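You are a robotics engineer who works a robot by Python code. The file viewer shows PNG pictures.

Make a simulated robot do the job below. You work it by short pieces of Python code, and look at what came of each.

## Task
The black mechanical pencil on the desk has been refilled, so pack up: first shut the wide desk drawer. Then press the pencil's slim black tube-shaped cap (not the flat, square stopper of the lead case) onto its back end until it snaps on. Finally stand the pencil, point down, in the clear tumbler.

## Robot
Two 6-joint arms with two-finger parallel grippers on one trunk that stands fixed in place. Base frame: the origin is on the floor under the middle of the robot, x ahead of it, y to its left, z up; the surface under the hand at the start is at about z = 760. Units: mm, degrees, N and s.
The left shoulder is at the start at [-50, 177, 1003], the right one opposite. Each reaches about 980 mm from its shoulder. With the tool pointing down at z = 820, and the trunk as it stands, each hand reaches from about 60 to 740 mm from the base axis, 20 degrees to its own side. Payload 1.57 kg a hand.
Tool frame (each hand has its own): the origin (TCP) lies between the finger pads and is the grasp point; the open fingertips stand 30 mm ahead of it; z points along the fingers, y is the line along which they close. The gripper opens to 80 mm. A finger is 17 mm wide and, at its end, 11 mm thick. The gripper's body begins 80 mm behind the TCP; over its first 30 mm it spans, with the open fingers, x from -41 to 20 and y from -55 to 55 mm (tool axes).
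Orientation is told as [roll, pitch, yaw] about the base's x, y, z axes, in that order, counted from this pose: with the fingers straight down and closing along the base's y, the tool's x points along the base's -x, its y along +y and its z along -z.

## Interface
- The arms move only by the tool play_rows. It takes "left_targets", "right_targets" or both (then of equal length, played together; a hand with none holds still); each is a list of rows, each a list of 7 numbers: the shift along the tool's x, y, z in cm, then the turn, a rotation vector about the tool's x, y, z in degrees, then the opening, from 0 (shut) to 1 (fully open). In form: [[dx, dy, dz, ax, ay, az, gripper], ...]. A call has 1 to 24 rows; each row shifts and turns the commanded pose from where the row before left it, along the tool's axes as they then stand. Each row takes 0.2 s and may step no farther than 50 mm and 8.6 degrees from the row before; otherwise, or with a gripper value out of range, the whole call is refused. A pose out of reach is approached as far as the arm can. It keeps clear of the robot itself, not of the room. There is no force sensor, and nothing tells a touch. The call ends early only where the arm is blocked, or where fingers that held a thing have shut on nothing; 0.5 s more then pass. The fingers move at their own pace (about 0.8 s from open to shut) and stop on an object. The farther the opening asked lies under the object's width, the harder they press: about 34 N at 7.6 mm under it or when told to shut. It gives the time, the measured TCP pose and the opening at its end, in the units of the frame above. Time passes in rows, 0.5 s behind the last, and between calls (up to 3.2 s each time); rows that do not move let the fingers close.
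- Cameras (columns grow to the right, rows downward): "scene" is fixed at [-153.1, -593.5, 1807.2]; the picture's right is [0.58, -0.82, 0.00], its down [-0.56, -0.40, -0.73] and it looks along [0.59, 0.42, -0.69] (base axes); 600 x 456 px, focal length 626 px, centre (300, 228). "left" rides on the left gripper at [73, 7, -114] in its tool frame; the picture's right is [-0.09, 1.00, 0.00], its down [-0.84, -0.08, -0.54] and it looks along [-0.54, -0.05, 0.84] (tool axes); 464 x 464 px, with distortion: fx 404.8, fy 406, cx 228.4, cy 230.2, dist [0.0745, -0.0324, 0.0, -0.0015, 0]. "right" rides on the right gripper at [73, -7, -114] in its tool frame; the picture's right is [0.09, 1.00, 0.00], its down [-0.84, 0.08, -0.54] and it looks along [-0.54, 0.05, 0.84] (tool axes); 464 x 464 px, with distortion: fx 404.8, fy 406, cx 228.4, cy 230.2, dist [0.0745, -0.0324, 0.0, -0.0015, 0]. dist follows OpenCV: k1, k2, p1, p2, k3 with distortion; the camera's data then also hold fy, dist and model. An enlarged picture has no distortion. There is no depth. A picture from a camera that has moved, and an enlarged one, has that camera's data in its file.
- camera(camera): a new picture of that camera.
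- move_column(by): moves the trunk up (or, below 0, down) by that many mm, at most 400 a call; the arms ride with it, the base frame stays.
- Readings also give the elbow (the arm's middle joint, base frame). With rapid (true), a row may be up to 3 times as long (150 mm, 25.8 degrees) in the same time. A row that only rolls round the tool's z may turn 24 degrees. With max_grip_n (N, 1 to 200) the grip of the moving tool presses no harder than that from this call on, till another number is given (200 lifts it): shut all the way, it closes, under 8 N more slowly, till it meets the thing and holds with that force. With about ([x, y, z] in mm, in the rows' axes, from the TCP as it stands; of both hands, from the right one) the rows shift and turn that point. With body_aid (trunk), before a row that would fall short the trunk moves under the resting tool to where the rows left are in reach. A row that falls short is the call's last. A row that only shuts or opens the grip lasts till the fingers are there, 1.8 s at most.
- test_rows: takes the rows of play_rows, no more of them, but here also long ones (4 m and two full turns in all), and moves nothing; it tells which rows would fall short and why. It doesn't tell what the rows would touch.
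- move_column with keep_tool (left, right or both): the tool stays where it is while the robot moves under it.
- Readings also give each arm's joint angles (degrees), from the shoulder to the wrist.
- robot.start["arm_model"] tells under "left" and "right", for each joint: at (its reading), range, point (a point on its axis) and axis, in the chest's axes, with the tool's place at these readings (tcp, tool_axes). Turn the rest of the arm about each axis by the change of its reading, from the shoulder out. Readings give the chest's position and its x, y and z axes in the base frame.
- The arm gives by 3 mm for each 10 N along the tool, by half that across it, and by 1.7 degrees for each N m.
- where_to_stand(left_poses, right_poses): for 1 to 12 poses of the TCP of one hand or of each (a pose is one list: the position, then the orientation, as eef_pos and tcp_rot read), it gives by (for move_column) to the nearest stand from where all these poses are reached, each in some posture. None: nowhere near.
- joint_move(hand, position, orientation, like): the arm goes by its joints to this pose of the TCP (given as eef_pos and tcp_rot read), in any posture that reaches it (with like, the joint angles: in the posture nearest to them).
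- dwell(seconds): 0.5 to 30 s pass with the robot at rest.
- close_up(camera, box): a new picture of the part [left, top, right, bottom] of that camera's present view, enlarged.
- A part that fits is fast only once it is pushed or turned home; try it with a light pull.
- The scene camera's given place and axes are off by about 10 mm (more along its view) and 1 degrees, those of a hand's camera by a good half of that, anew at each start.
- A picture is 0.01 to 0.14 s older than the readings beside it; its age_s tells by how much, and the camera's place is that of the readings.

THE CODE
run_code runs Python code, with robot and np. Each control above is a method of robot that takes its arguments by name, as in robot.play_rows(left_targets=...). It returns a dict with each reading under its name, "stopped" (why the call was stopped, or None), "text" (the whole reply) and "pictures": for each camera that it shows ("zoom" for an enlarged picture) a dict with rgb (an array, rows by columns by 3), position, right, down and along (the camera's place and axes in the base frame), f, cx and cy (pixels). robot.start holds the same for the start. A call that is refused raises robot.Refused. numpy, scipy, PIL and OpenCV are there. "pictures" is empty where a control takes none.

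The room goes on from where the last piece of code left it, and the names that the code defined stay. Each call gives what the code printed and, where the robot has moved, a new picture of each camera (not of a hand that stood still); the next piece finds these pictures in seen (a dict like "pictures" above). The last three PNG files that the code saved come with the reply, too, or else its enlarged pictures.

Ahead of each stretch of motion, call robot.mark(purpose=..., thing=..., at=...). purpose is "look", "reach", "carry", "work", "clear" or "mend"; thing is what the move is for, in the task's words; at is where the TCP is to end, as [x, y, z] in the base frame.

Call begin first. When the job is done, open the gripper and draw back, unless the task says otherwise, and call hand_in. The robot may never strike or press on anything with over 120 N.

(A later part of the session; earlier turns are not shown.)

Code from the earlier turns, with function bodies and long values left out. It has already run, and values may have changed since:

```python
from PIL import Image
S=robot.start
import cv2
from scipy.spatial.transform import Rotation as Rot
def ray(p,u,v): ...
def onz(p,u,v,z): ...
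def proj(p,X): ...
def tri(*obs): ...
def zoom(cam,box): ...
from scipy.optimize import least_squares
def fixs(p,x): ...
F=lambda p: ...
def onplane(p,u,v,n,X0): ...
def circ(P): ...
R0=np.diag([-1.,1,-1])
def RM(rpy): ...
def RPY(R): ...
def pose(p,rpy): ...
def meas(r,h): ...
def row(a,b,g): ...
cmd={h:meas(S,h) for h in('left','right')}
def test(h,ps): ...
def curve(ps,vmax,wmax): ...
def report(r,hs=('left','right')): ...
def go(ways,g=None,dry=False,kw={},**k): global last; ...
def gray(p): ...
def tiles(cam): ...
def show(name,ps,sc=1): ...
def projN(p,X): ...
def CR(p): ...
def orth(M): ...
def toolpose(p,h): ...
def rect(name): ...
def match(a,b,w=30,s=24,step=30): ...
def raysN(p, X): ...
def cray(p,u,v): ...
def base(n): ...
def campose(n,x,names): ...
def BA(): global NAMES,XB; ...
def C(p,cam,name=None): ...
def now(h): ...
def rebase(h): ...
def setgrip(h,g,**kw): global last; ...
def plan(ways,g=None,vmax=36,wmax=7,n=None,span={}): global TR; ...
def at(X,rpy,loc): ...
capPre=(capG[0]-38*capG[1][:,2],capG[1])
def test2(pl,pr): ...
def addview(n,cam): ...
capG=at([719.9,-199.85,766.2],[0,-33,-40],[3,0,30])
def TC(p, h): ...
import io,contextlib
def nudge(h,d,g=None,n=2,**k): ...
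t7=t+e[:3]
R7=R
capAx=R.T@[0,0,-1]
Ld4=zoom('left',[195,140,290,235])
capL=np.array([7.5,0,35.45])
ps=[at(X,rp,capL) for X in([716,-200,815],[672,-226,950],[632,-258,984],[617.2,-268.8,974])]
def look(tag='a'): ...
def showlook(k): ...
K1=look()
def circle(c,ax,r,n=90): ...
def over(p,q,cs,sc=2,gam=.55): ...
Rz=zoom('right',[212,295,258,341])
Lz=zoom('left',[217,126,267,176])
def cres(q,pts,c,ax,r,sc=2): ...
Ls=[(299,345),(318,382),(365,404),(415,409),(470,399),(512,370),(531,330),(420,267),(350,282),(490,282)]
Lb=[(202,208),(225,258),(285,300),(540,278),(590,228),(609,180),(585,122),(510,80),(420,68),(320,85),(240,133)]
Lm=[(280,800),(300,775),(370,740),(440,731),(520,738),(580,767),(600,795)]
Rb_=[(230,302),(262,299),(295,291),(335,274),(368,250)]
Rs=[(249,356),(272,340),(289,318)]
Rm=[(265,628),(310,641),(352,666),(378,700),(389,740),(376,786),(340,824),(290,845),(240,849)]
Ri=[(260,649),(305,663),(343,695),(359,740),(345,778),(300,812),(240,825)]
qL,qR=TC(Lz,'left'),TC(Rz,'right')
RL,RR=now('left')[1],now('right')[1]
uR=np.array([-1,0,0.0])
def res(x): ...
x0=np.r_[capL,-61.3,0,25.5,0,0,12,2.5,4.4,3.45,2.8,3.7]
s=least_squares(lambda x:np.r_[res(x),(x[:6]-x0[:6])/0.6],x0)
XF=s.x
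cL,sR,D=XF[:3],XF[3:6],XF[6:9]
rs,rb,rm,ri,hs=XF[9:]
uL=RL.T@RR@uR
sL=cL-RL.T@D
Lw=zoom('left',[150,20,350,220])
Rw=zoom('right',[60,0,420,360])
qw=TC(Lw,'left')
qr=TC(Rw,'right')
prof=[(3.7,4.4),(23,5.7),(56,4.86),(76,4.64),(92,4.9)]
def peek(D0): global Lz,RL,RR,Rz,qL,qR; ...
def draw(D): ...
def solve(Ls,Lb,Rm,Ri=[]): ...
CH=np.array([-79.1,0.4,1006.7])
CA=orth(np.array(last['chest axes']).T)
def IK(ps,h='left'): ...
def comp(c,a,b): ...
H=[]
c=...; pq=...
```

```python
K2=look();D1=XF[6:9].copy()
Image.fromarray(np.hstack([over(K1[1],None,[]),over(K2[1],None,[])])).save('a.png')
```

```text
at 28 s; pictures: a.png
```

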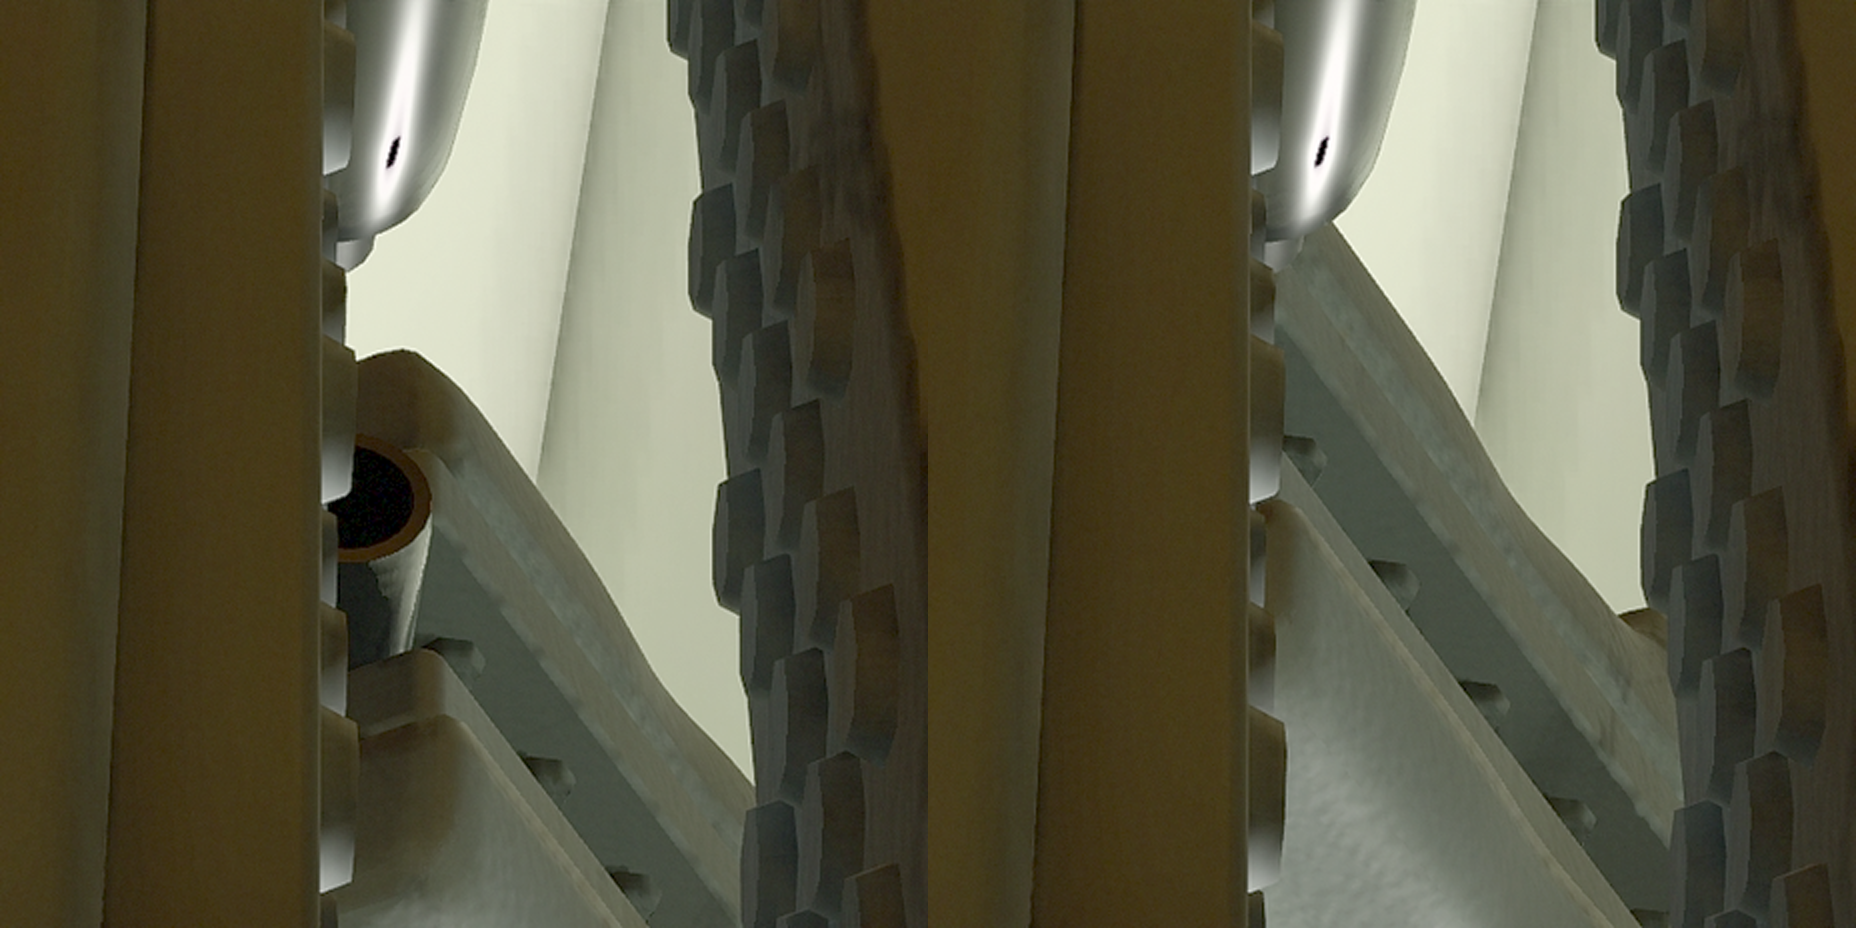

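```python
RL1,RR1=toolpose(K1[0],'left')[1],toolpose(K1[1],'right')[1]
qLk,qRk=TC(K1[0],'left'),TC(K1[1],'right')
mR1=sR+RR1.T@D1;yLR=RR1.T@RL1[:,1]
studW=[RR1@(onplane(qRk,u/2,v/2,yLR,mR1+3.2*yLR)-mR1) for u,v in[(553,775),(636,885)]]
def gg(p):return cv2.GaussianBlur((gray(p)/255)**.55,(0,0),0.8)
def tm(A,a,B,b,size,sc,s):
    w,h=size;M=np.array([[1/sc,0,a[0]-w/sc],[0,1/sc,a[1]-h/sc]]);T=cv2.warpAffine(A,M,(2*w+1,2*h+1),flags=cv2.INTER_LINEAR|cv2.WARP_INVERSE_MAP,borderMode=cv2.BORDER_REPLICATE)
    W=cv2.getRectSubPix(B,(2*(w+s)+1,2*(h+s)+1),(float(b[0]),float(b[1])));c=cv2.matchTemplate(W,T,cv2.TM_CCOEFF_NORMED)
    k,l=np.unravel_index(c[1:-1,1:-1].argmax(),c[1:-1,1:-1].shape);k+=1;l+=1
    dk=.5*(c[k-1,l]-c[k+1,l])/(c[k-1,l]-2*c[k,l]+c[k+1,l]);dl=.5*(c[k,l-1]-c[k,l+1])/(c[k,l-1]-2*c[k,l]+c[k,l+1])
    return np.array(b)+[l+dl-s,k+dk-s],c.max()
fw=np.array([np.cos(np.radians(-40)),np.sin(np.radians(-40)),0]);barW=np.array([0,0,-hs])-rb*fw
def pred(D): return [proj(qLk,cL+RL1.T@(barW-D))]+[proj(qRk,sR+RR1.T@(D+w)) for w in studW]
def track(K,D0):
    D=np.array(D0,float);p1=pred(D1)
    for it in range(2):
        p=pred(D);dep=lambda D:(cL+RL1.T@(barW-D)-qLk['position'])@qLk['along']
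        m=[tm(gg(K1[0]),p1[0],gg(K[0]),p[0],(85,32),dep(D1)/dep(D),45)]+[tm(gg(K1[1]),p1[i],gg(K[1]),p[i],(17,17),1.04,35) for i in(1,2)]
        s=least_squares(lambda D:np.concatenate([a-b[0] for a,b in zip(pred(D),m)]),D);D=s.x
    print('D',D,'res px',s.fun,'ncc',[round(float(b[1]),2) for b in m]);return D
D2=track(K2,[3,-.7,5]);draw(D2)
```

```text
D [ 2.39 -0.34  3.97] res px [-0.57  0.8  -0.28  0.49 -0.39  0.63] ncc [0.99, 0.96, 0.97]
at 28 s; pictures: a.png
```

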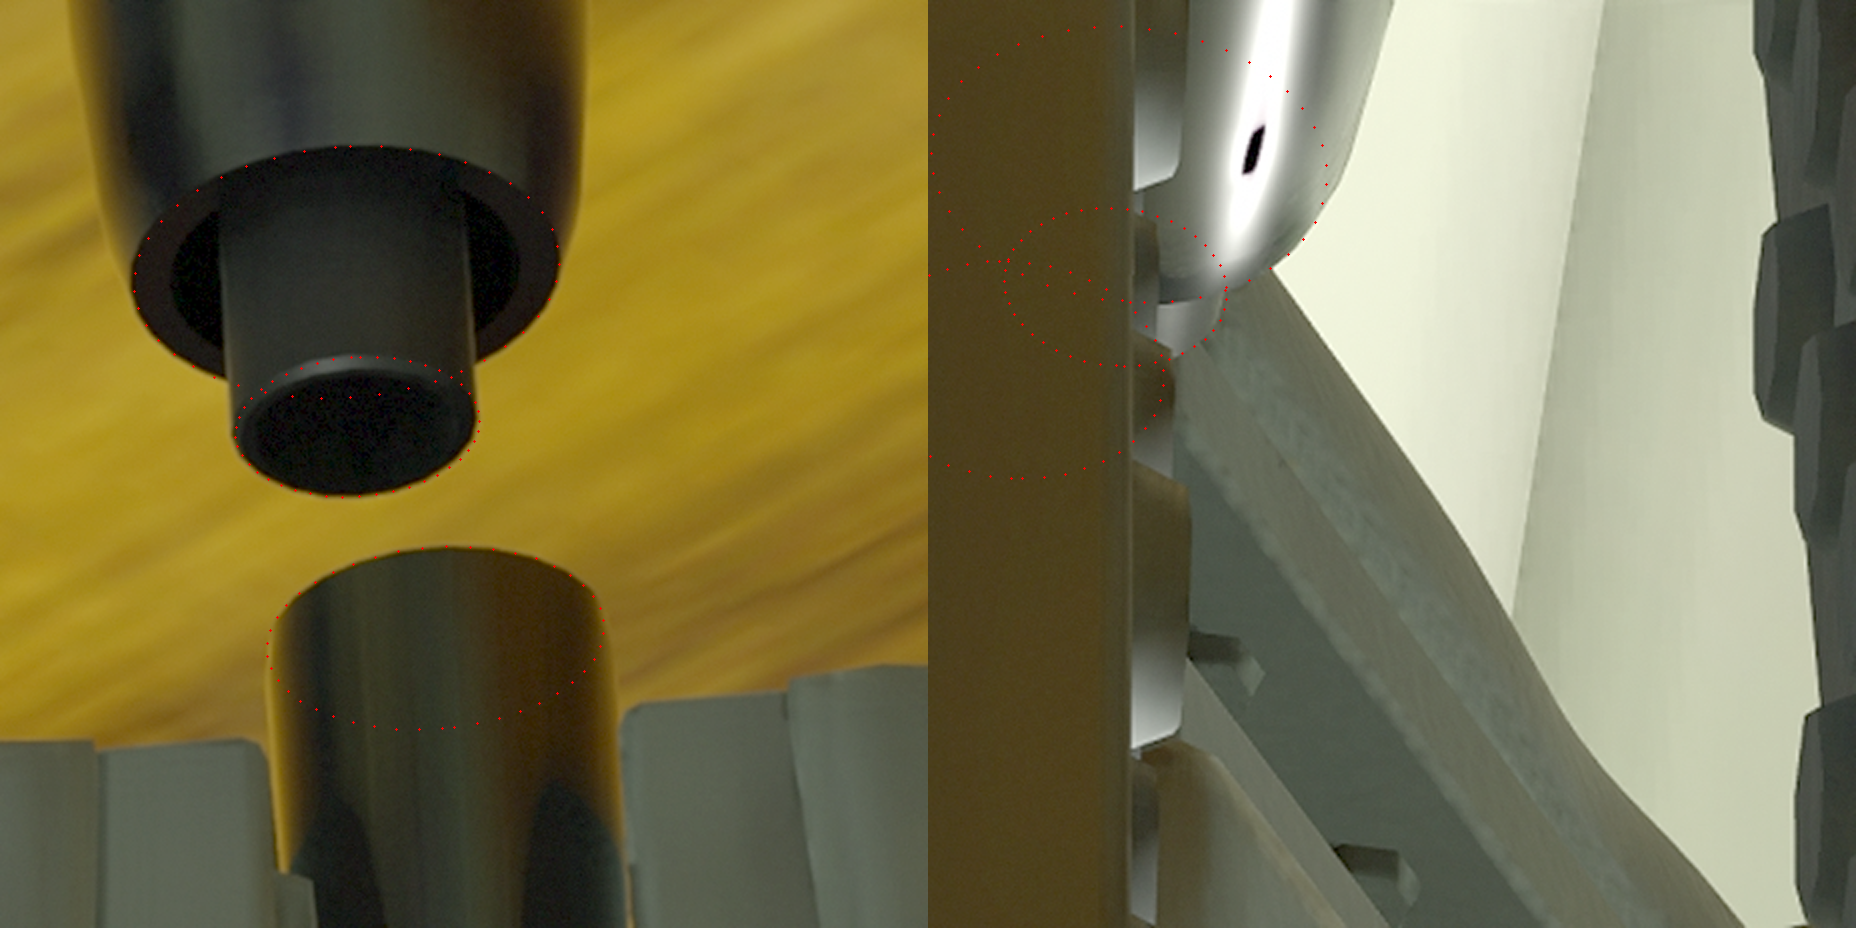

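```python
LOG=[]
Dn=D2.copy()
def step(d,n=2,h='left'):
    global Dn,Kn
    d=np.array(d,float)
    with contextlib.redirect_stdout(io.StringIO()): r=nudge(h,d,n=n)
    print(r[h+'_eef_pos'],r[h+'_tcp_rot'],r[h+'_joint angles'],r['left_finger_gap'],r['right_finger_gap'],r['time_s'],r['stopped'])
    sg=1 if h=='left' else -1
    Kn=look();D=track(Kn,Dn+sg*d);print('cmd',d,'got',sg*(D-Dn));LOG.append((h,d,D-Dn));Dn=D
step([-1.6,0.25,-0.5],3)
```

```text
[607.3, -260.7, 999.5] [-0.2, -32.9, -39.8] [-33.9, 42.0, 0.0, 90.1, 0.1, 51.0, -7.5] 5.4 8.7 28.6 None
D [-0.   -0.78  4.17] res px [-0.    0.01 -0.02  0.14  0.01 -0.14] ncc [0.99, 0.96, 0.96]
cmd [-1.6   0.25 -0.5 ] got [-2.39 -0.43  0.2 ]
at 29 s; pictures: scene, 157_zoom.png, 158_zoom.png, 159_zoom.png
```

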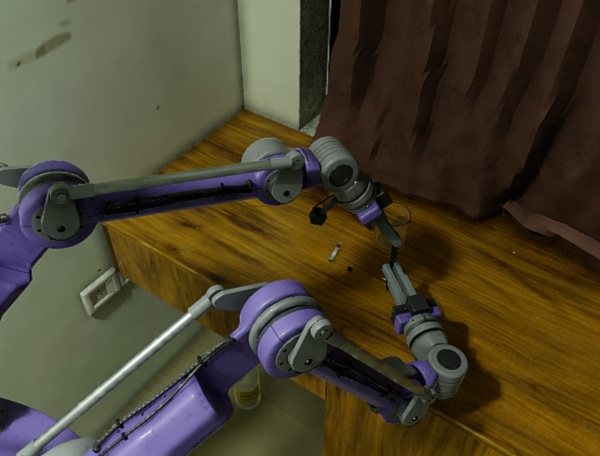

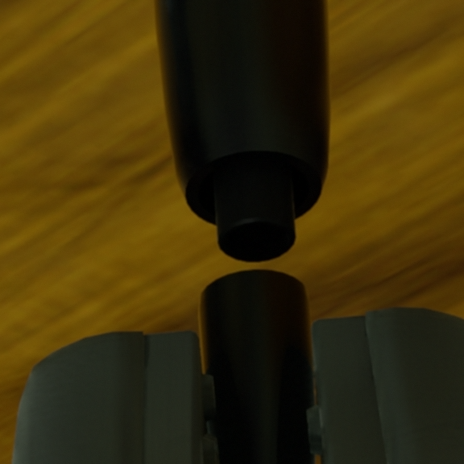

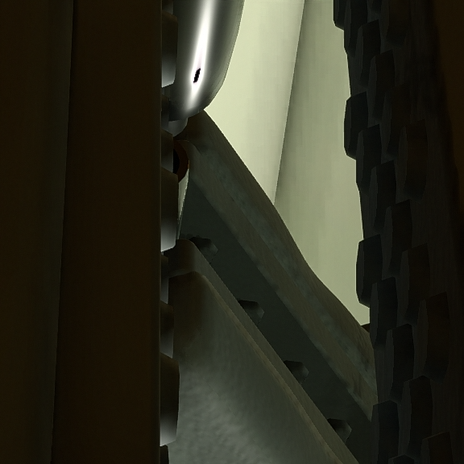

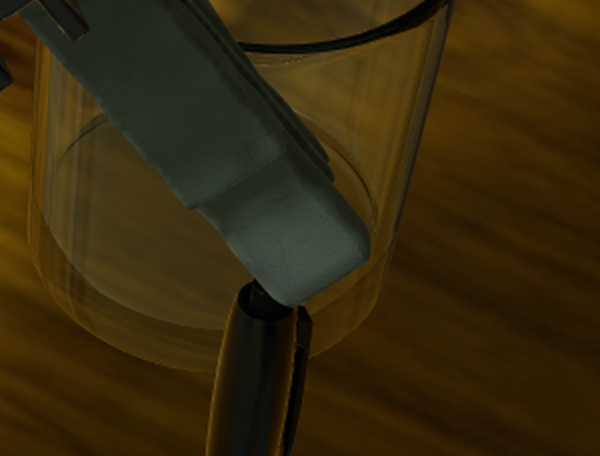

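```python
er=np.array([.831,-.556,0]);et=np.array([.556,.831,0]);ez=np.array([0,0,1.])
step(-0.5*er+0.15*et-2*ez,3);print(Dn@er,Dn@et)
show('a',Kn[:2])
```

```text
[607.3, -259.3, 996.3] [-0.2, -32.9, -39.8] [-33.8, 41.9, 0.0, 90.5, 0.2, 51.0, -7.6] 5.4 8.7 29.4 None
D [-0.01  0.72  1.91] res px [-1.05  1.47 -1.02  0.54 -0.14  1.5 ] ncc [0.99, 0.95, 0.93]
cmd [-0.33  0.4  -2.  ] got [-0.01  1.5  -2.25]
-0.41136436712586 0.59326861572662
at 29 s; pictures: scene, a.png
```

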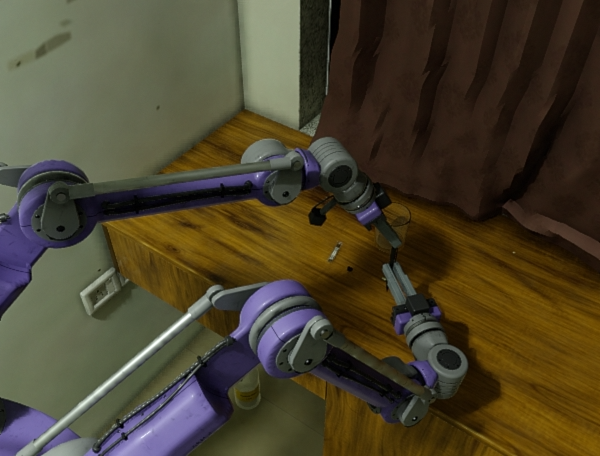

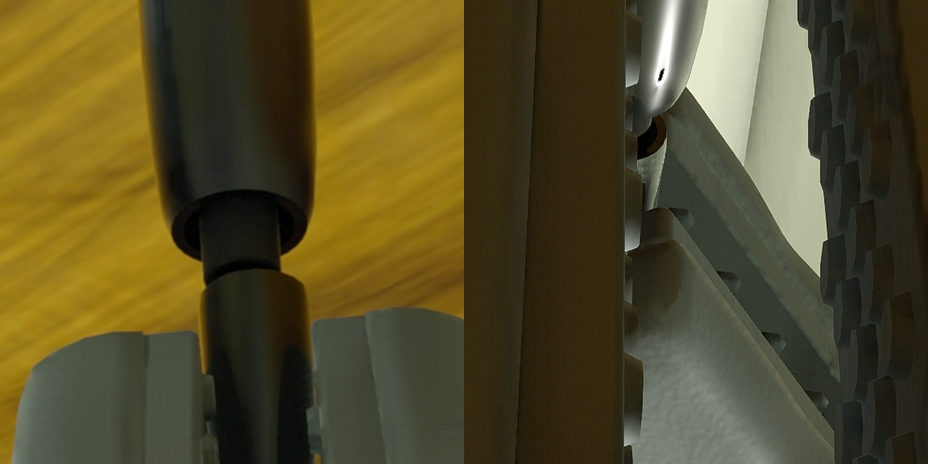

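```python
step(0.12*er-0.75*et-0.15*ez,2);print(Dn@er,Dn@et)
show('a',Kn[:2])
```

```text
[606.5, -261.1, 996.0] [-0.2, -32.9, -39.8] [-33.9, 41.8, 0.0, 90.7, 0.1, 51.0, -7.5] 5.4 8.7 30.0 None
D [-1.09 -0.    1.79] res px [-0.66  0.94 -0.39  0.61 -0.35  0.67] ncc [0.99, 0.96, 0.95]
cmd [-0.32 -0.69 -0.15] got [-1.07 -0.72 -0.13]
-0.9012306398704479 -0.6054924336776517
at 30 s; pictures: scene, a.png
```

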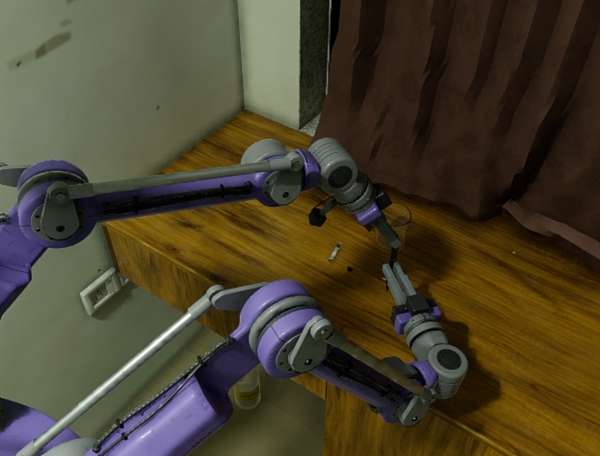

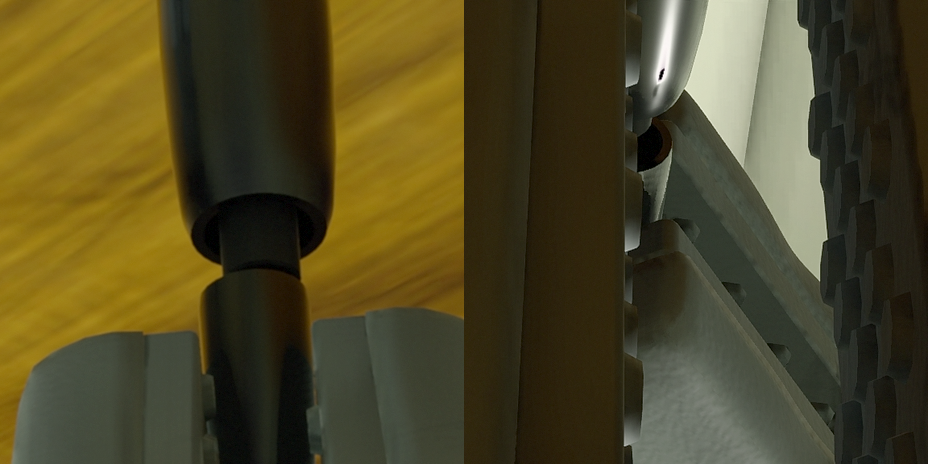

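```python
r=robot.dwell(seconds=1.0);print(r['left_eef_pos'],r['left_joint angles'],r['time_s'])
Kn=look();Dn=track(Kn,Dn);print(Dn@er,Dn@et);show('a',Kn[:2])
```

```text
[606.5, -261.1, 996.0] [-33.9, 41.8, 0.0, 90.7, 0.1, 51.0, -7.5] 31.0
D [-1.13 -0.02  1.79] res px [-0.86  1.22 -0.51  0.83 -0.46  0.84] ncc [0.99, 0.96, 0.94]
-0.9293271957855522 -0.6502287139287777
at 31 s; pictures: scene, a.png
```

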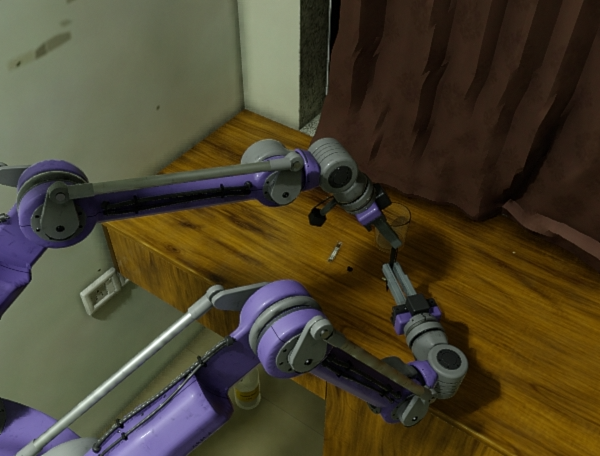

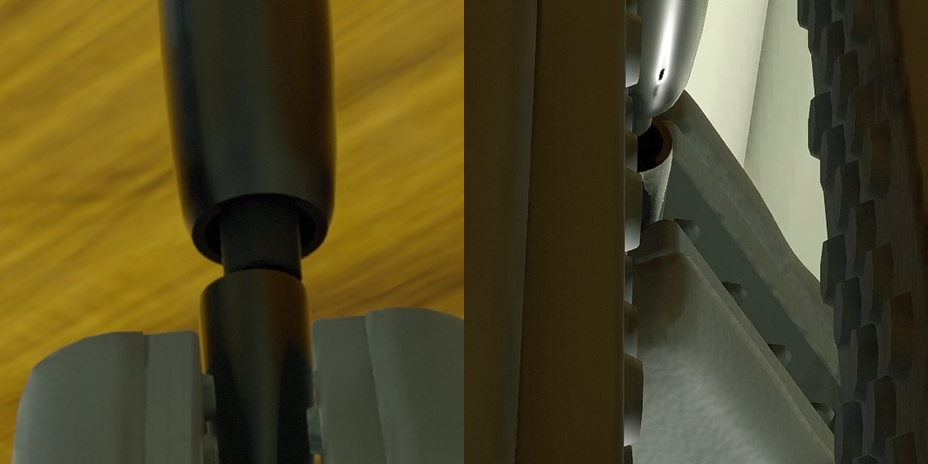

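```python
step(0.85*er+0.4*et-0.7*ez,1);print(Dn@er,Dn@et)
show('a',Kn[:2])
```

```text
[606.1, -262.6, 995.1] [-0.2, -32.9, -39.8] [-33.9, 42.2, 0.0, 90.7, 0.0, 51.0, -7.5] 5.4 8.7 31.5 None
D [-0.16 -1.21  0.24] res px [-0.75  1.04 -0.85  0.29  0.03  1.16] ncc [0.99, 0.94, 0.96]
cmd [ 0.93 -0.14 -0.7 ] got [ 0.97 -1.19 -1.54]
0.5403648017660977 -1.0987939125416453
at 31 s; pictures: scene, a.png
```

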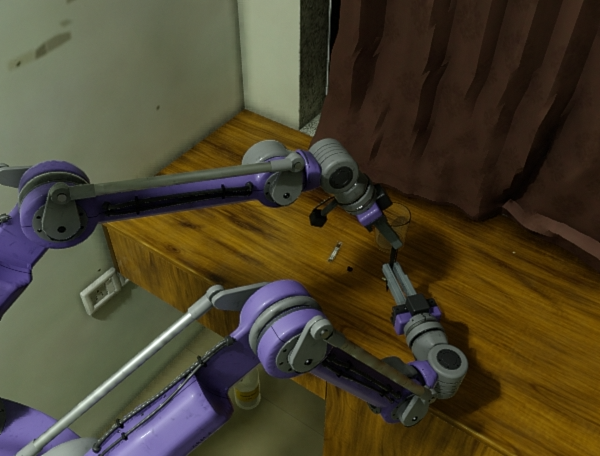

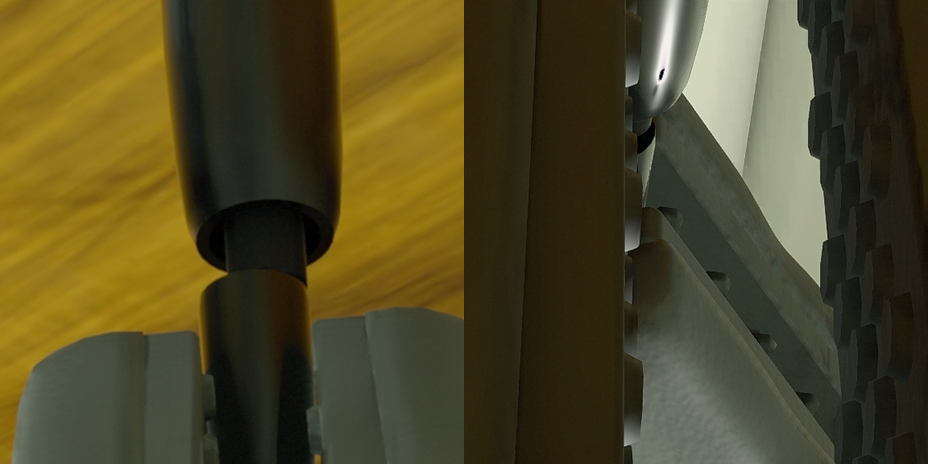

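```python
robot.mark(purpose='work',thing="pencil's cap",at=[607.4,-260.5,987])
step(-0.45*er+0.6*et-1.8*ez,3);print(Dn@er,Dn@et)
peek(Dn)
```

```text
[608.5, -260.7, 994.6] [-0.3, -33.0, -39.7] [-33.8, 42.2, 0.0, 90.7, 0.2, 51.0, -7.6] 5.4 8.7 32.1 None
D [ 0.33 -0.91 -0.04] res px [-0.56  0.82  0.06  1.05 -0.72  0.06] ncc [0.99, 0.95, 0.93]
cmd [-0.04  0.75 -1.8 ] got [ 0.49  0.3  -0.28]
0.7760733588777796 -0.574803451667858
at 32 s; pictures: scene, right, a.png
```

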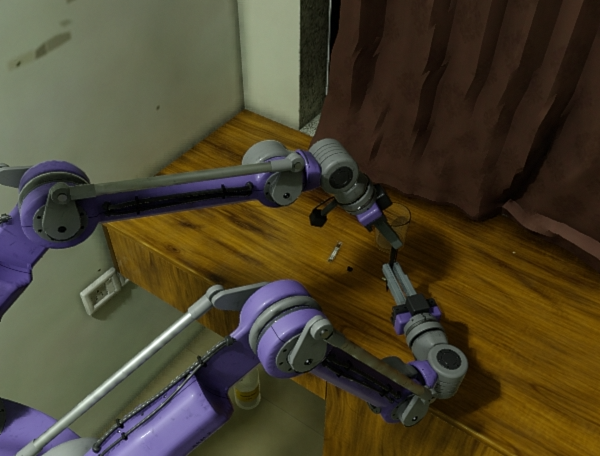

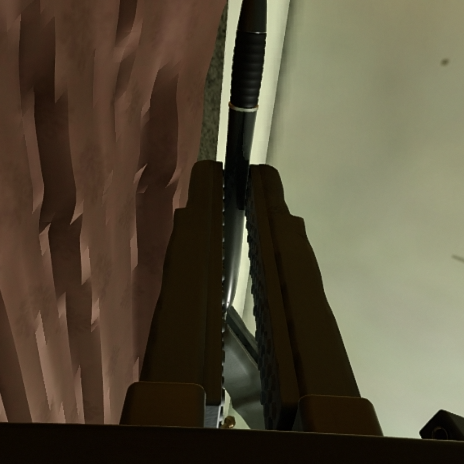

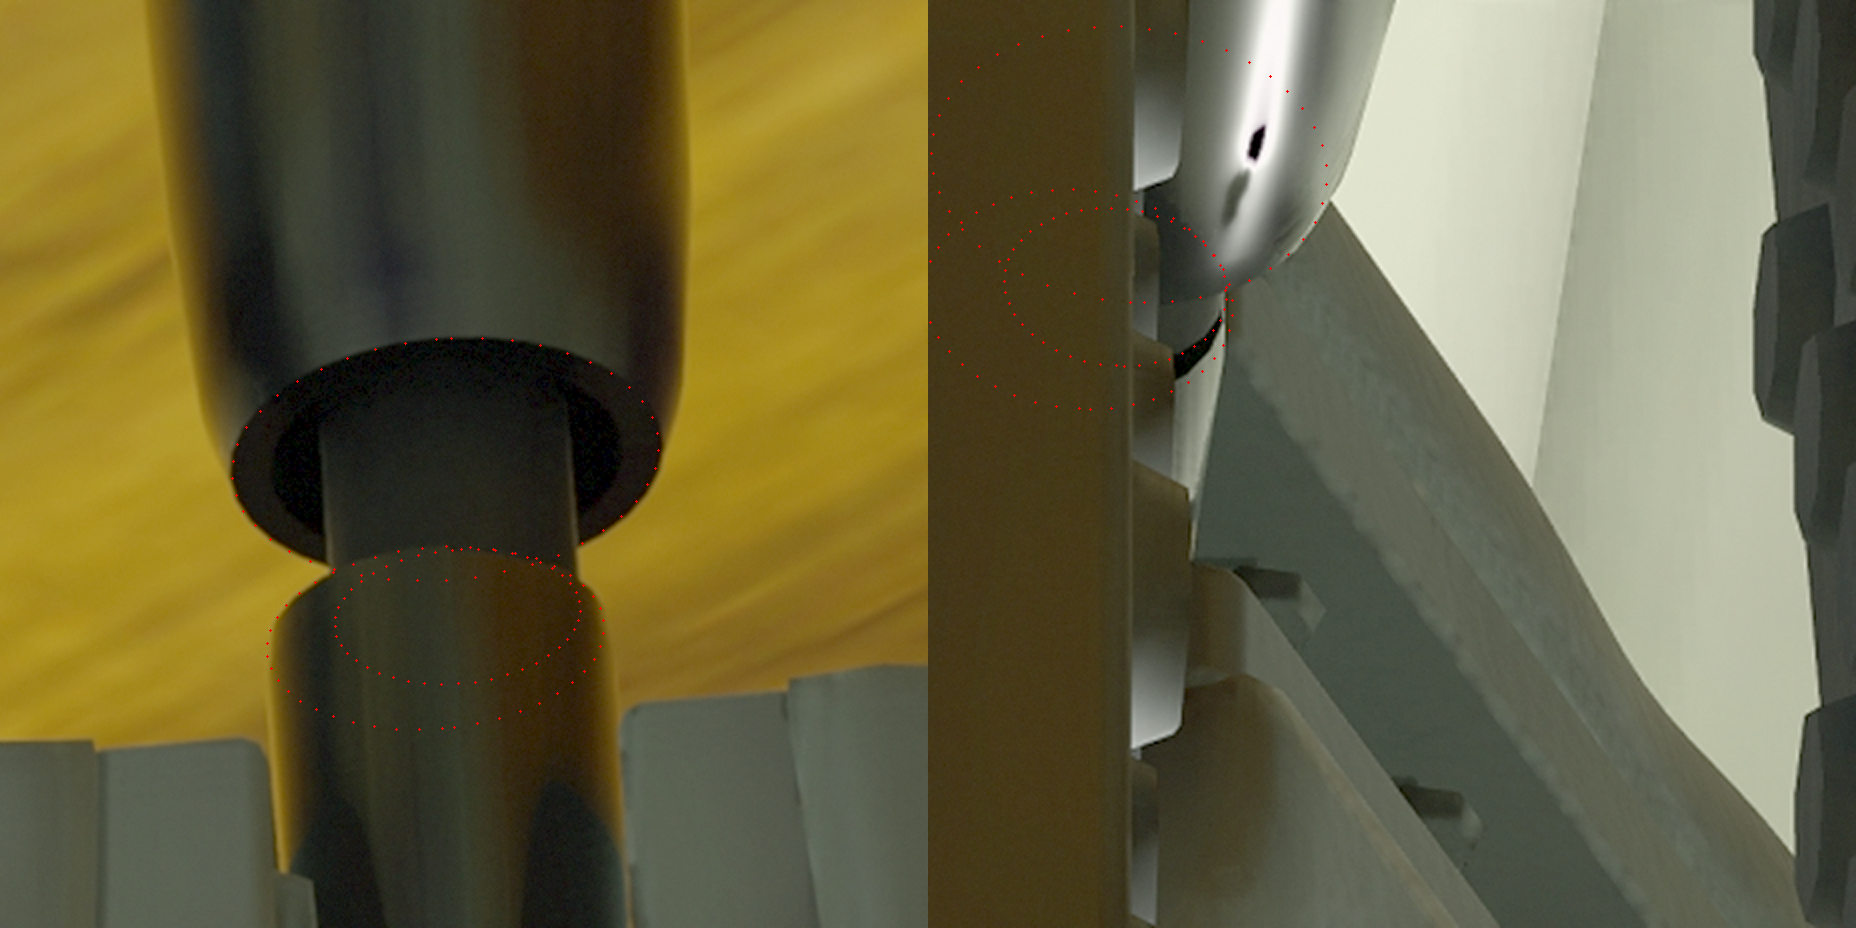

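```python
step(-0.8*er+0.55*et,3);print(Dn@er,Dn@et)
peek(Dn)
```

```text
[607.5, -260.7, 993.8] [-0.4, -32.9, -39.7] [-33.7, 42.1, 0.0, 90.8, 0.3, 51.0, -7.7] 5.4 8.7 33.0 None
D [ 0.43  0.49 -0.65] res px [-1.57  2.22 -1.53  0.79 -0.19  2.3 ] ncc [0.98, 0.92, 0.86]
cmd [-0.36  0.9   0.  ] got [ 0.1   1.4  -0.62]
0.08337047227170874 0.6421159411616615
at 33 s; pictures: scene, right, a.png
```

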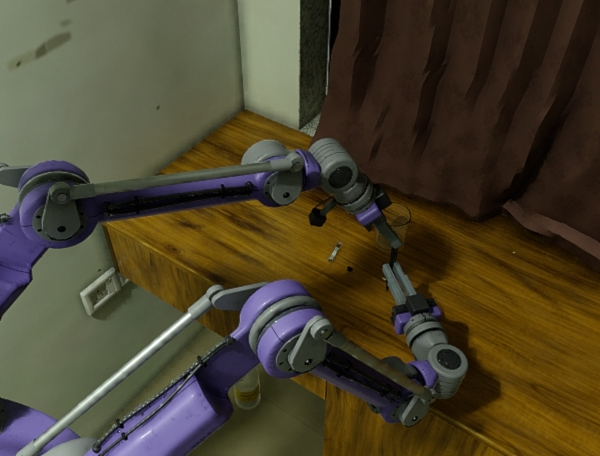

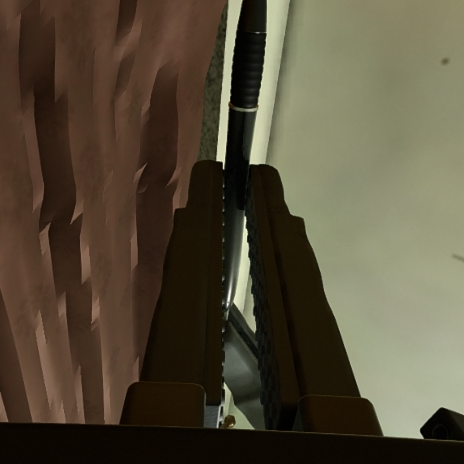

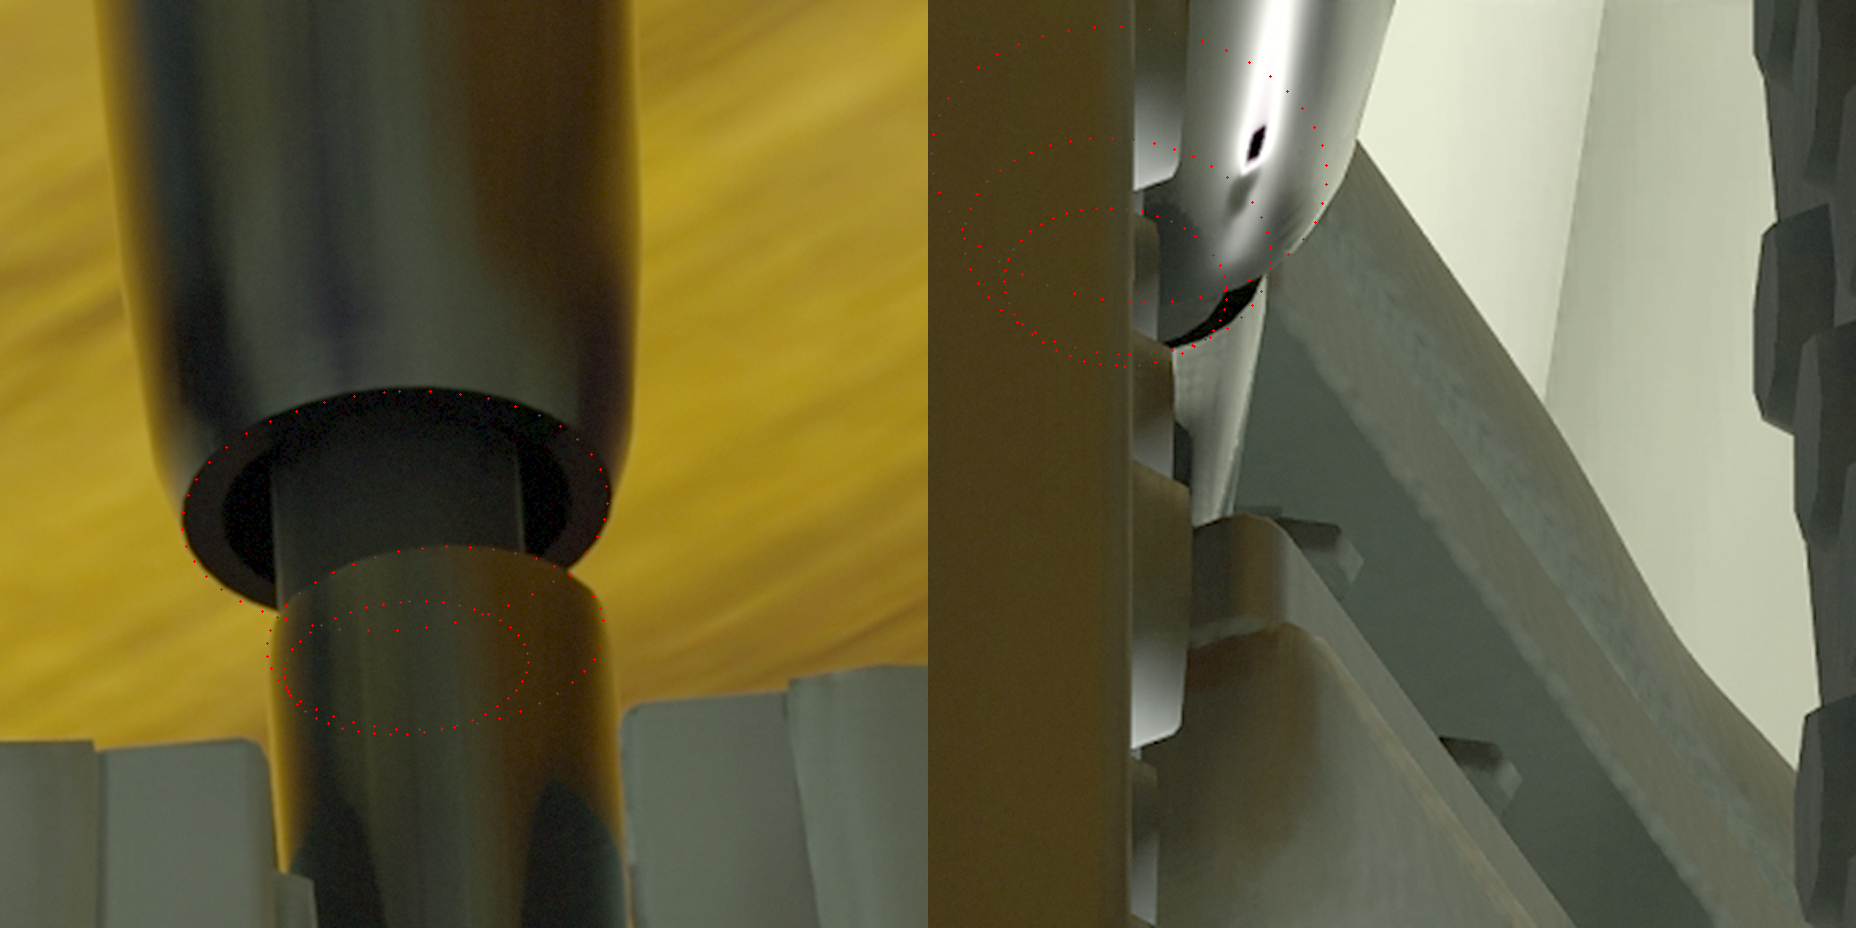

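```python
step(0.15*er-0.45*et-3*ez,3);print(Dn@er,Dn@et,last['right_eef_pos'])
peek(Dn)
```

```text
[607.1, -260.7, 992.7] [-0.2, -33.0, -39.9] [-33.8, 42.0, 0.0, 91.5, 0.1, 50.9, -7.5] 5.4 8.7 34.0 None
D [-0.68  0.27 -3.31] res px [-1.51  2.2  -0.61  1.72 -1.07  1.29] ncc [0.94, 0.95, 0.94]
cmd [-0.13 -0.46 -3.  ] got [-1.1  -0.22 -2.66]
-0.7121058501006955 -0.15228551428659556 [600.6, -288.4, 900.6]
at 34 s; pictures: scene, right, a.png
```

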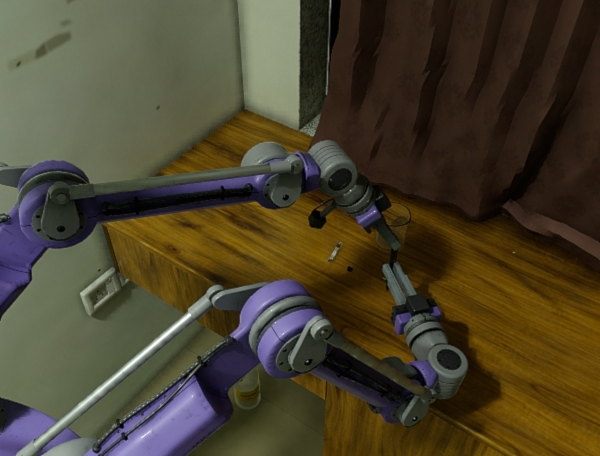

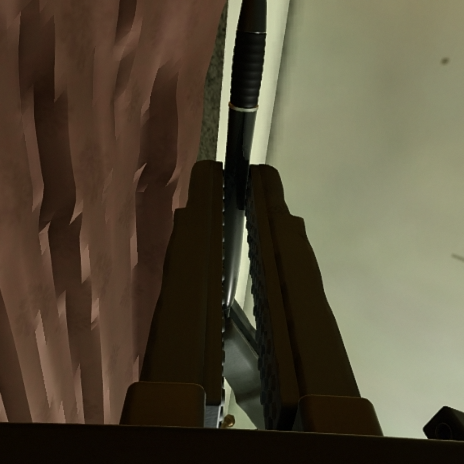

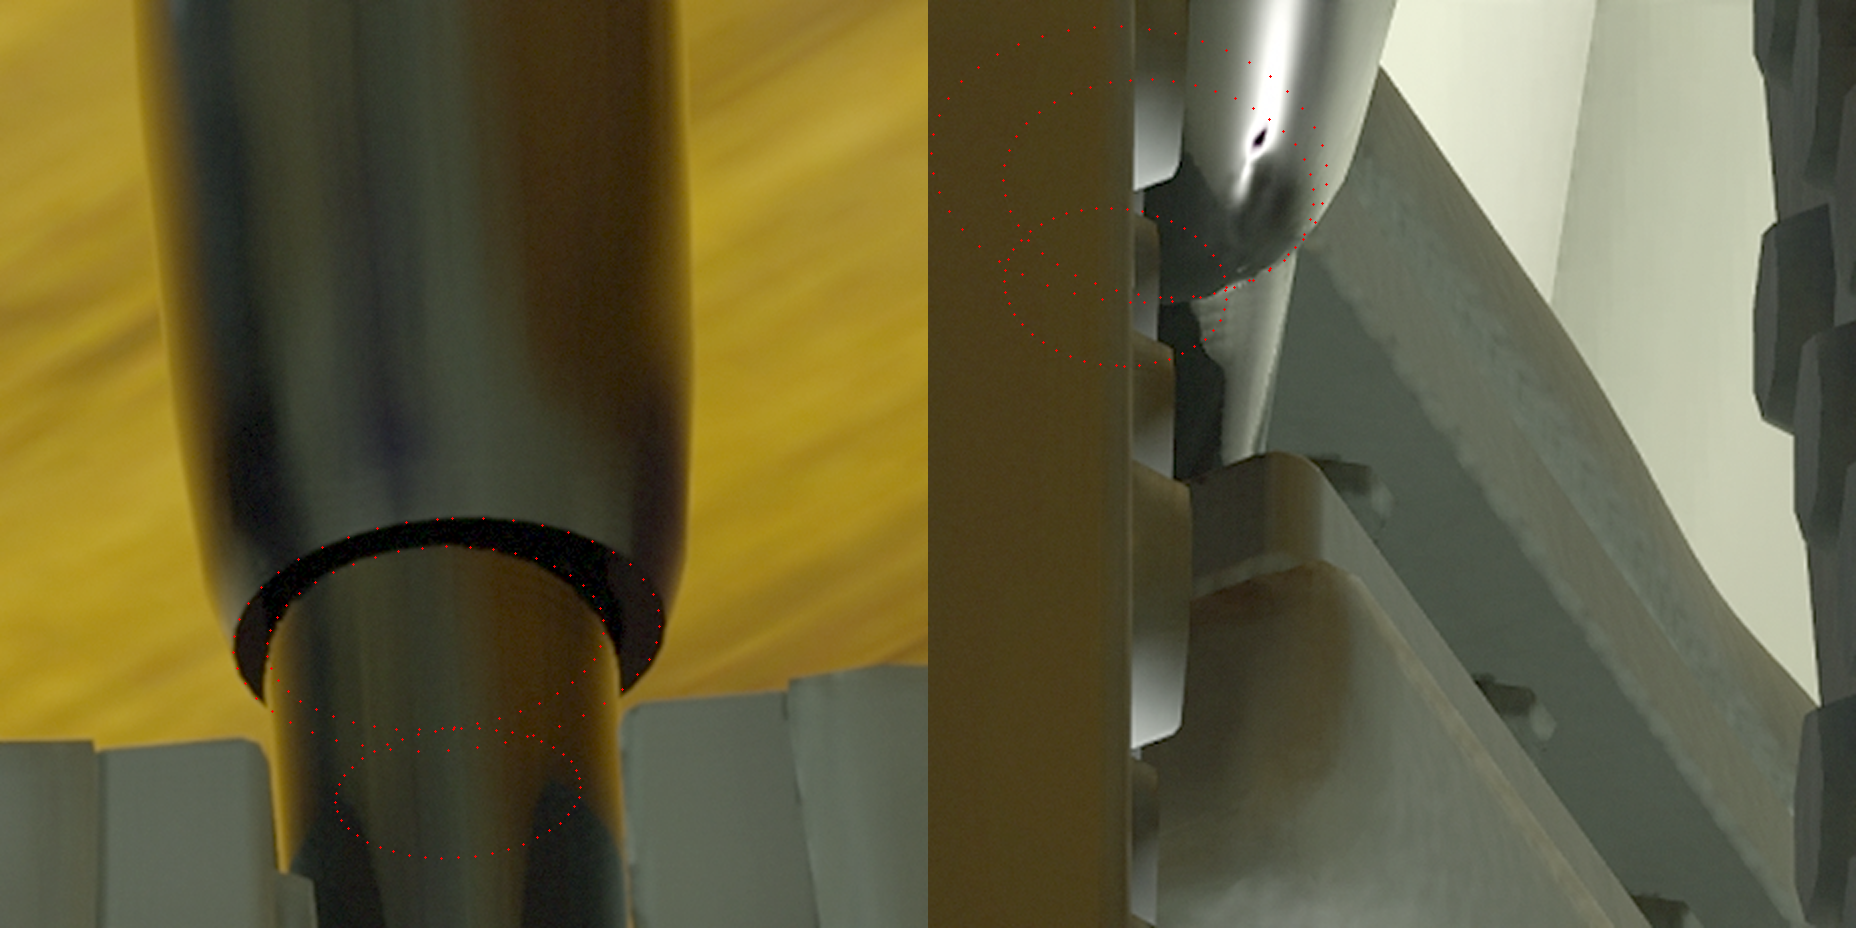

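```python
Kprev=Kn;Dprev=Dn.copy()
step(0.6*er+0.1*et-3*ez,3);print(Dn@er,Dn@et,last['right_eef_pos'],last['right_joint angles'])
peek(Dn)
```

```text
[606.8, -260.4, 990.6] [-0.4, -32.9, -39.7] [-33.8, 42.2, 0.0, 91.5, 0.3, 51.0, -7.7] 5.4 8.7 34.7 None
D [-0.52  0.15 -3.68] res px [-1.52  2.16 -1.46  0.72 -0.17  2.29] ncc [0.95, 0.94, 0.84]
cmd [ 0.55 -0.25 -3.  ] got [ 0.15 -0.12 -0.37]
-0.5189293645929516 -0.16676502650928723 [601.7, -288.5, 900.0] [28.4, 53.9, 0.0, 138.1, 94.6, 78.5, -96.8]
at 35 s; pictures: scene, right, a.png
```

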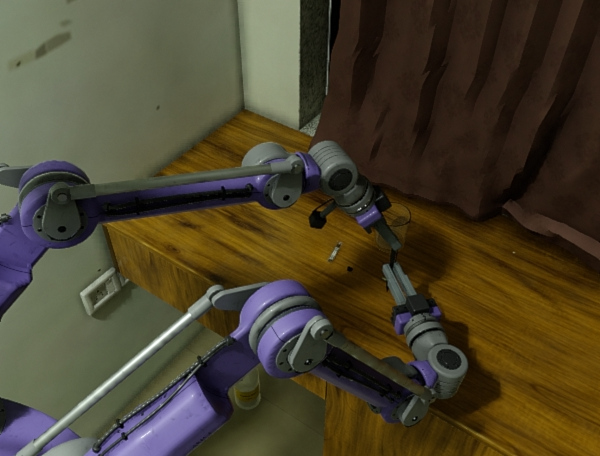

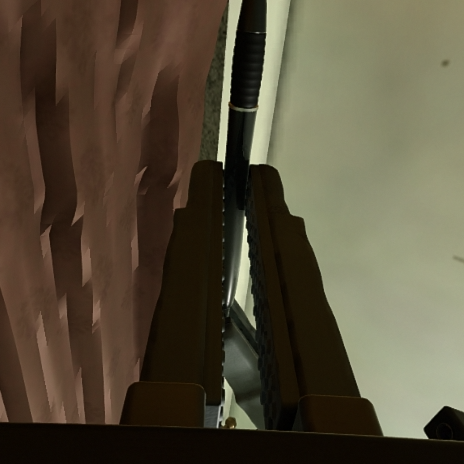

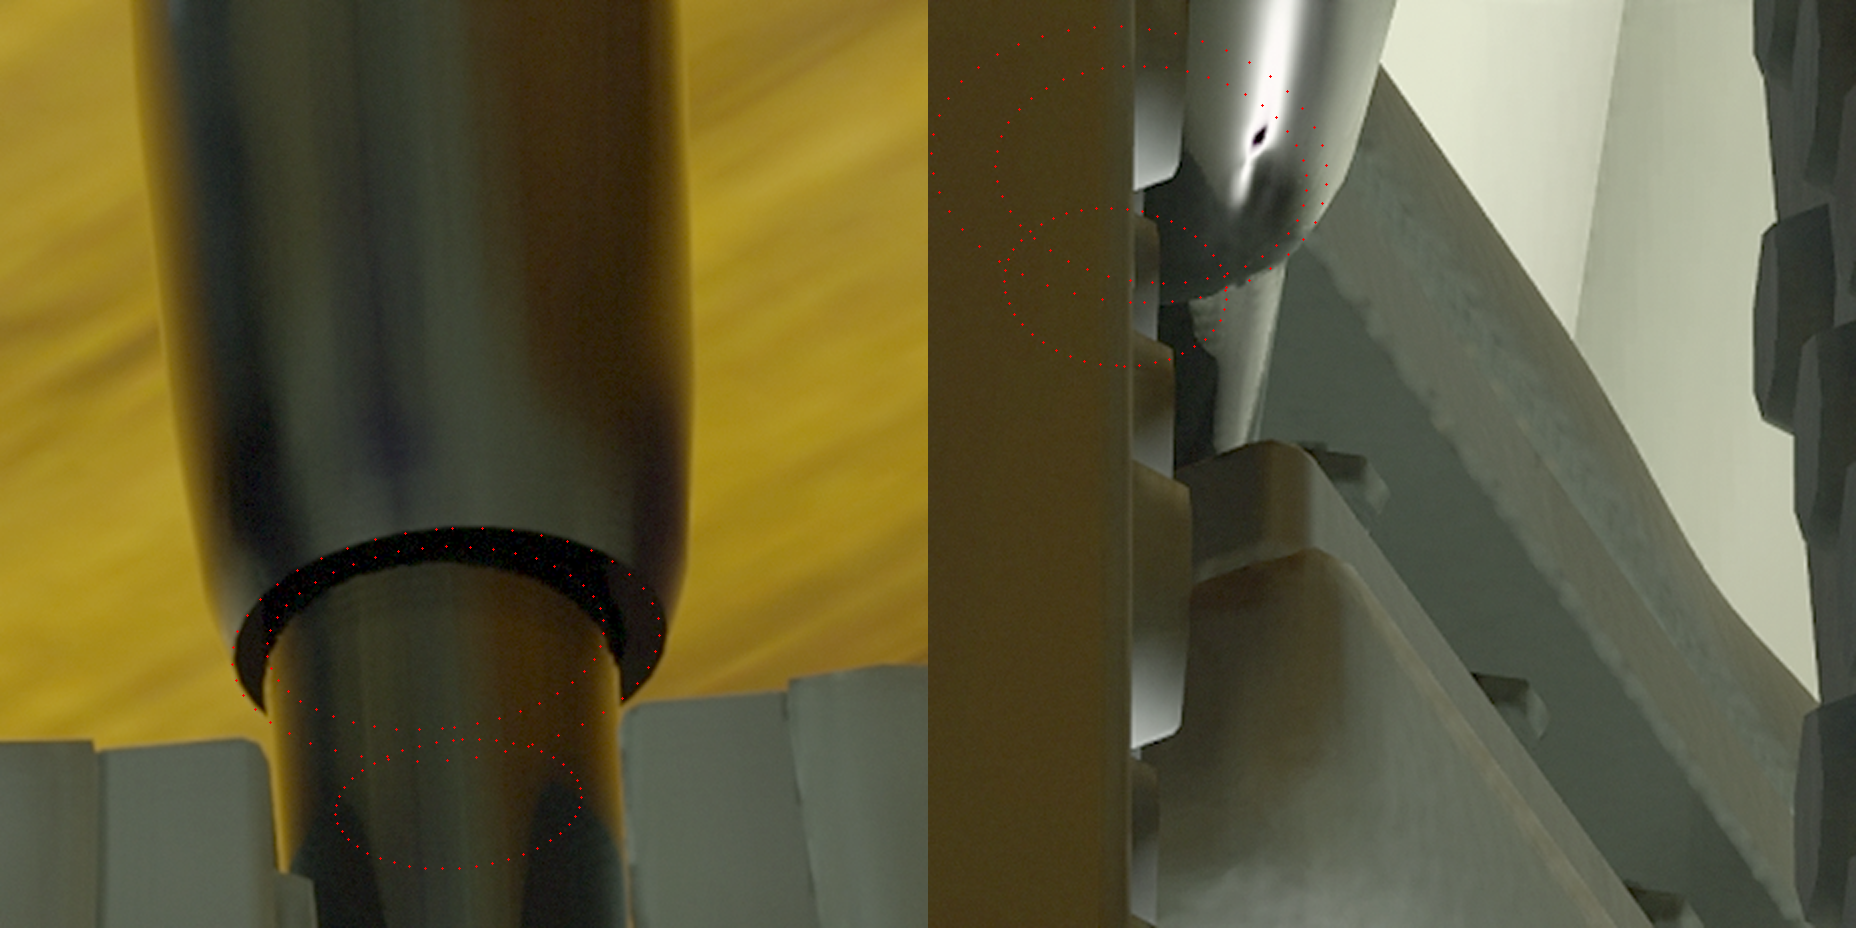

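```python
A1=(Lz,Rz)
step(0.3*er+0.1*et-3*ez,3);print(Dn@er,Dn@et,last['right_eef_pos'],last['right_joint angles'])
peek(Dn);Ld5=zoom('left',[195,140,290,235]);show('b',[Ld4,Ld5],1.5)
```

```text
[606.9, -260.6, 987.2] [-0.3, -33.1, -39.7] [-33.7, 42.4, 0.0, 92.0, 0.3, 50.9, -7.7] 5.4 8.7 35.7 None
D [-0.05  0.05 -6.76] res px [-1.66  2.47 -0.48  2.15 -1.38  1.24] ncc [0.89, 0.9, 0.83]
cmd [ 0.3  -0.08 -3.  ] got [ 0.48 -0.1  -3.07]
-0.0657410492343782 0.012323585191919449 [601.6, -288.5, 900.1] [28.4, 53.9, 0.0, 138.1, 94.6, 78.5, -96.8]
at 36 s; pictures: scene, a.png, b.png
```

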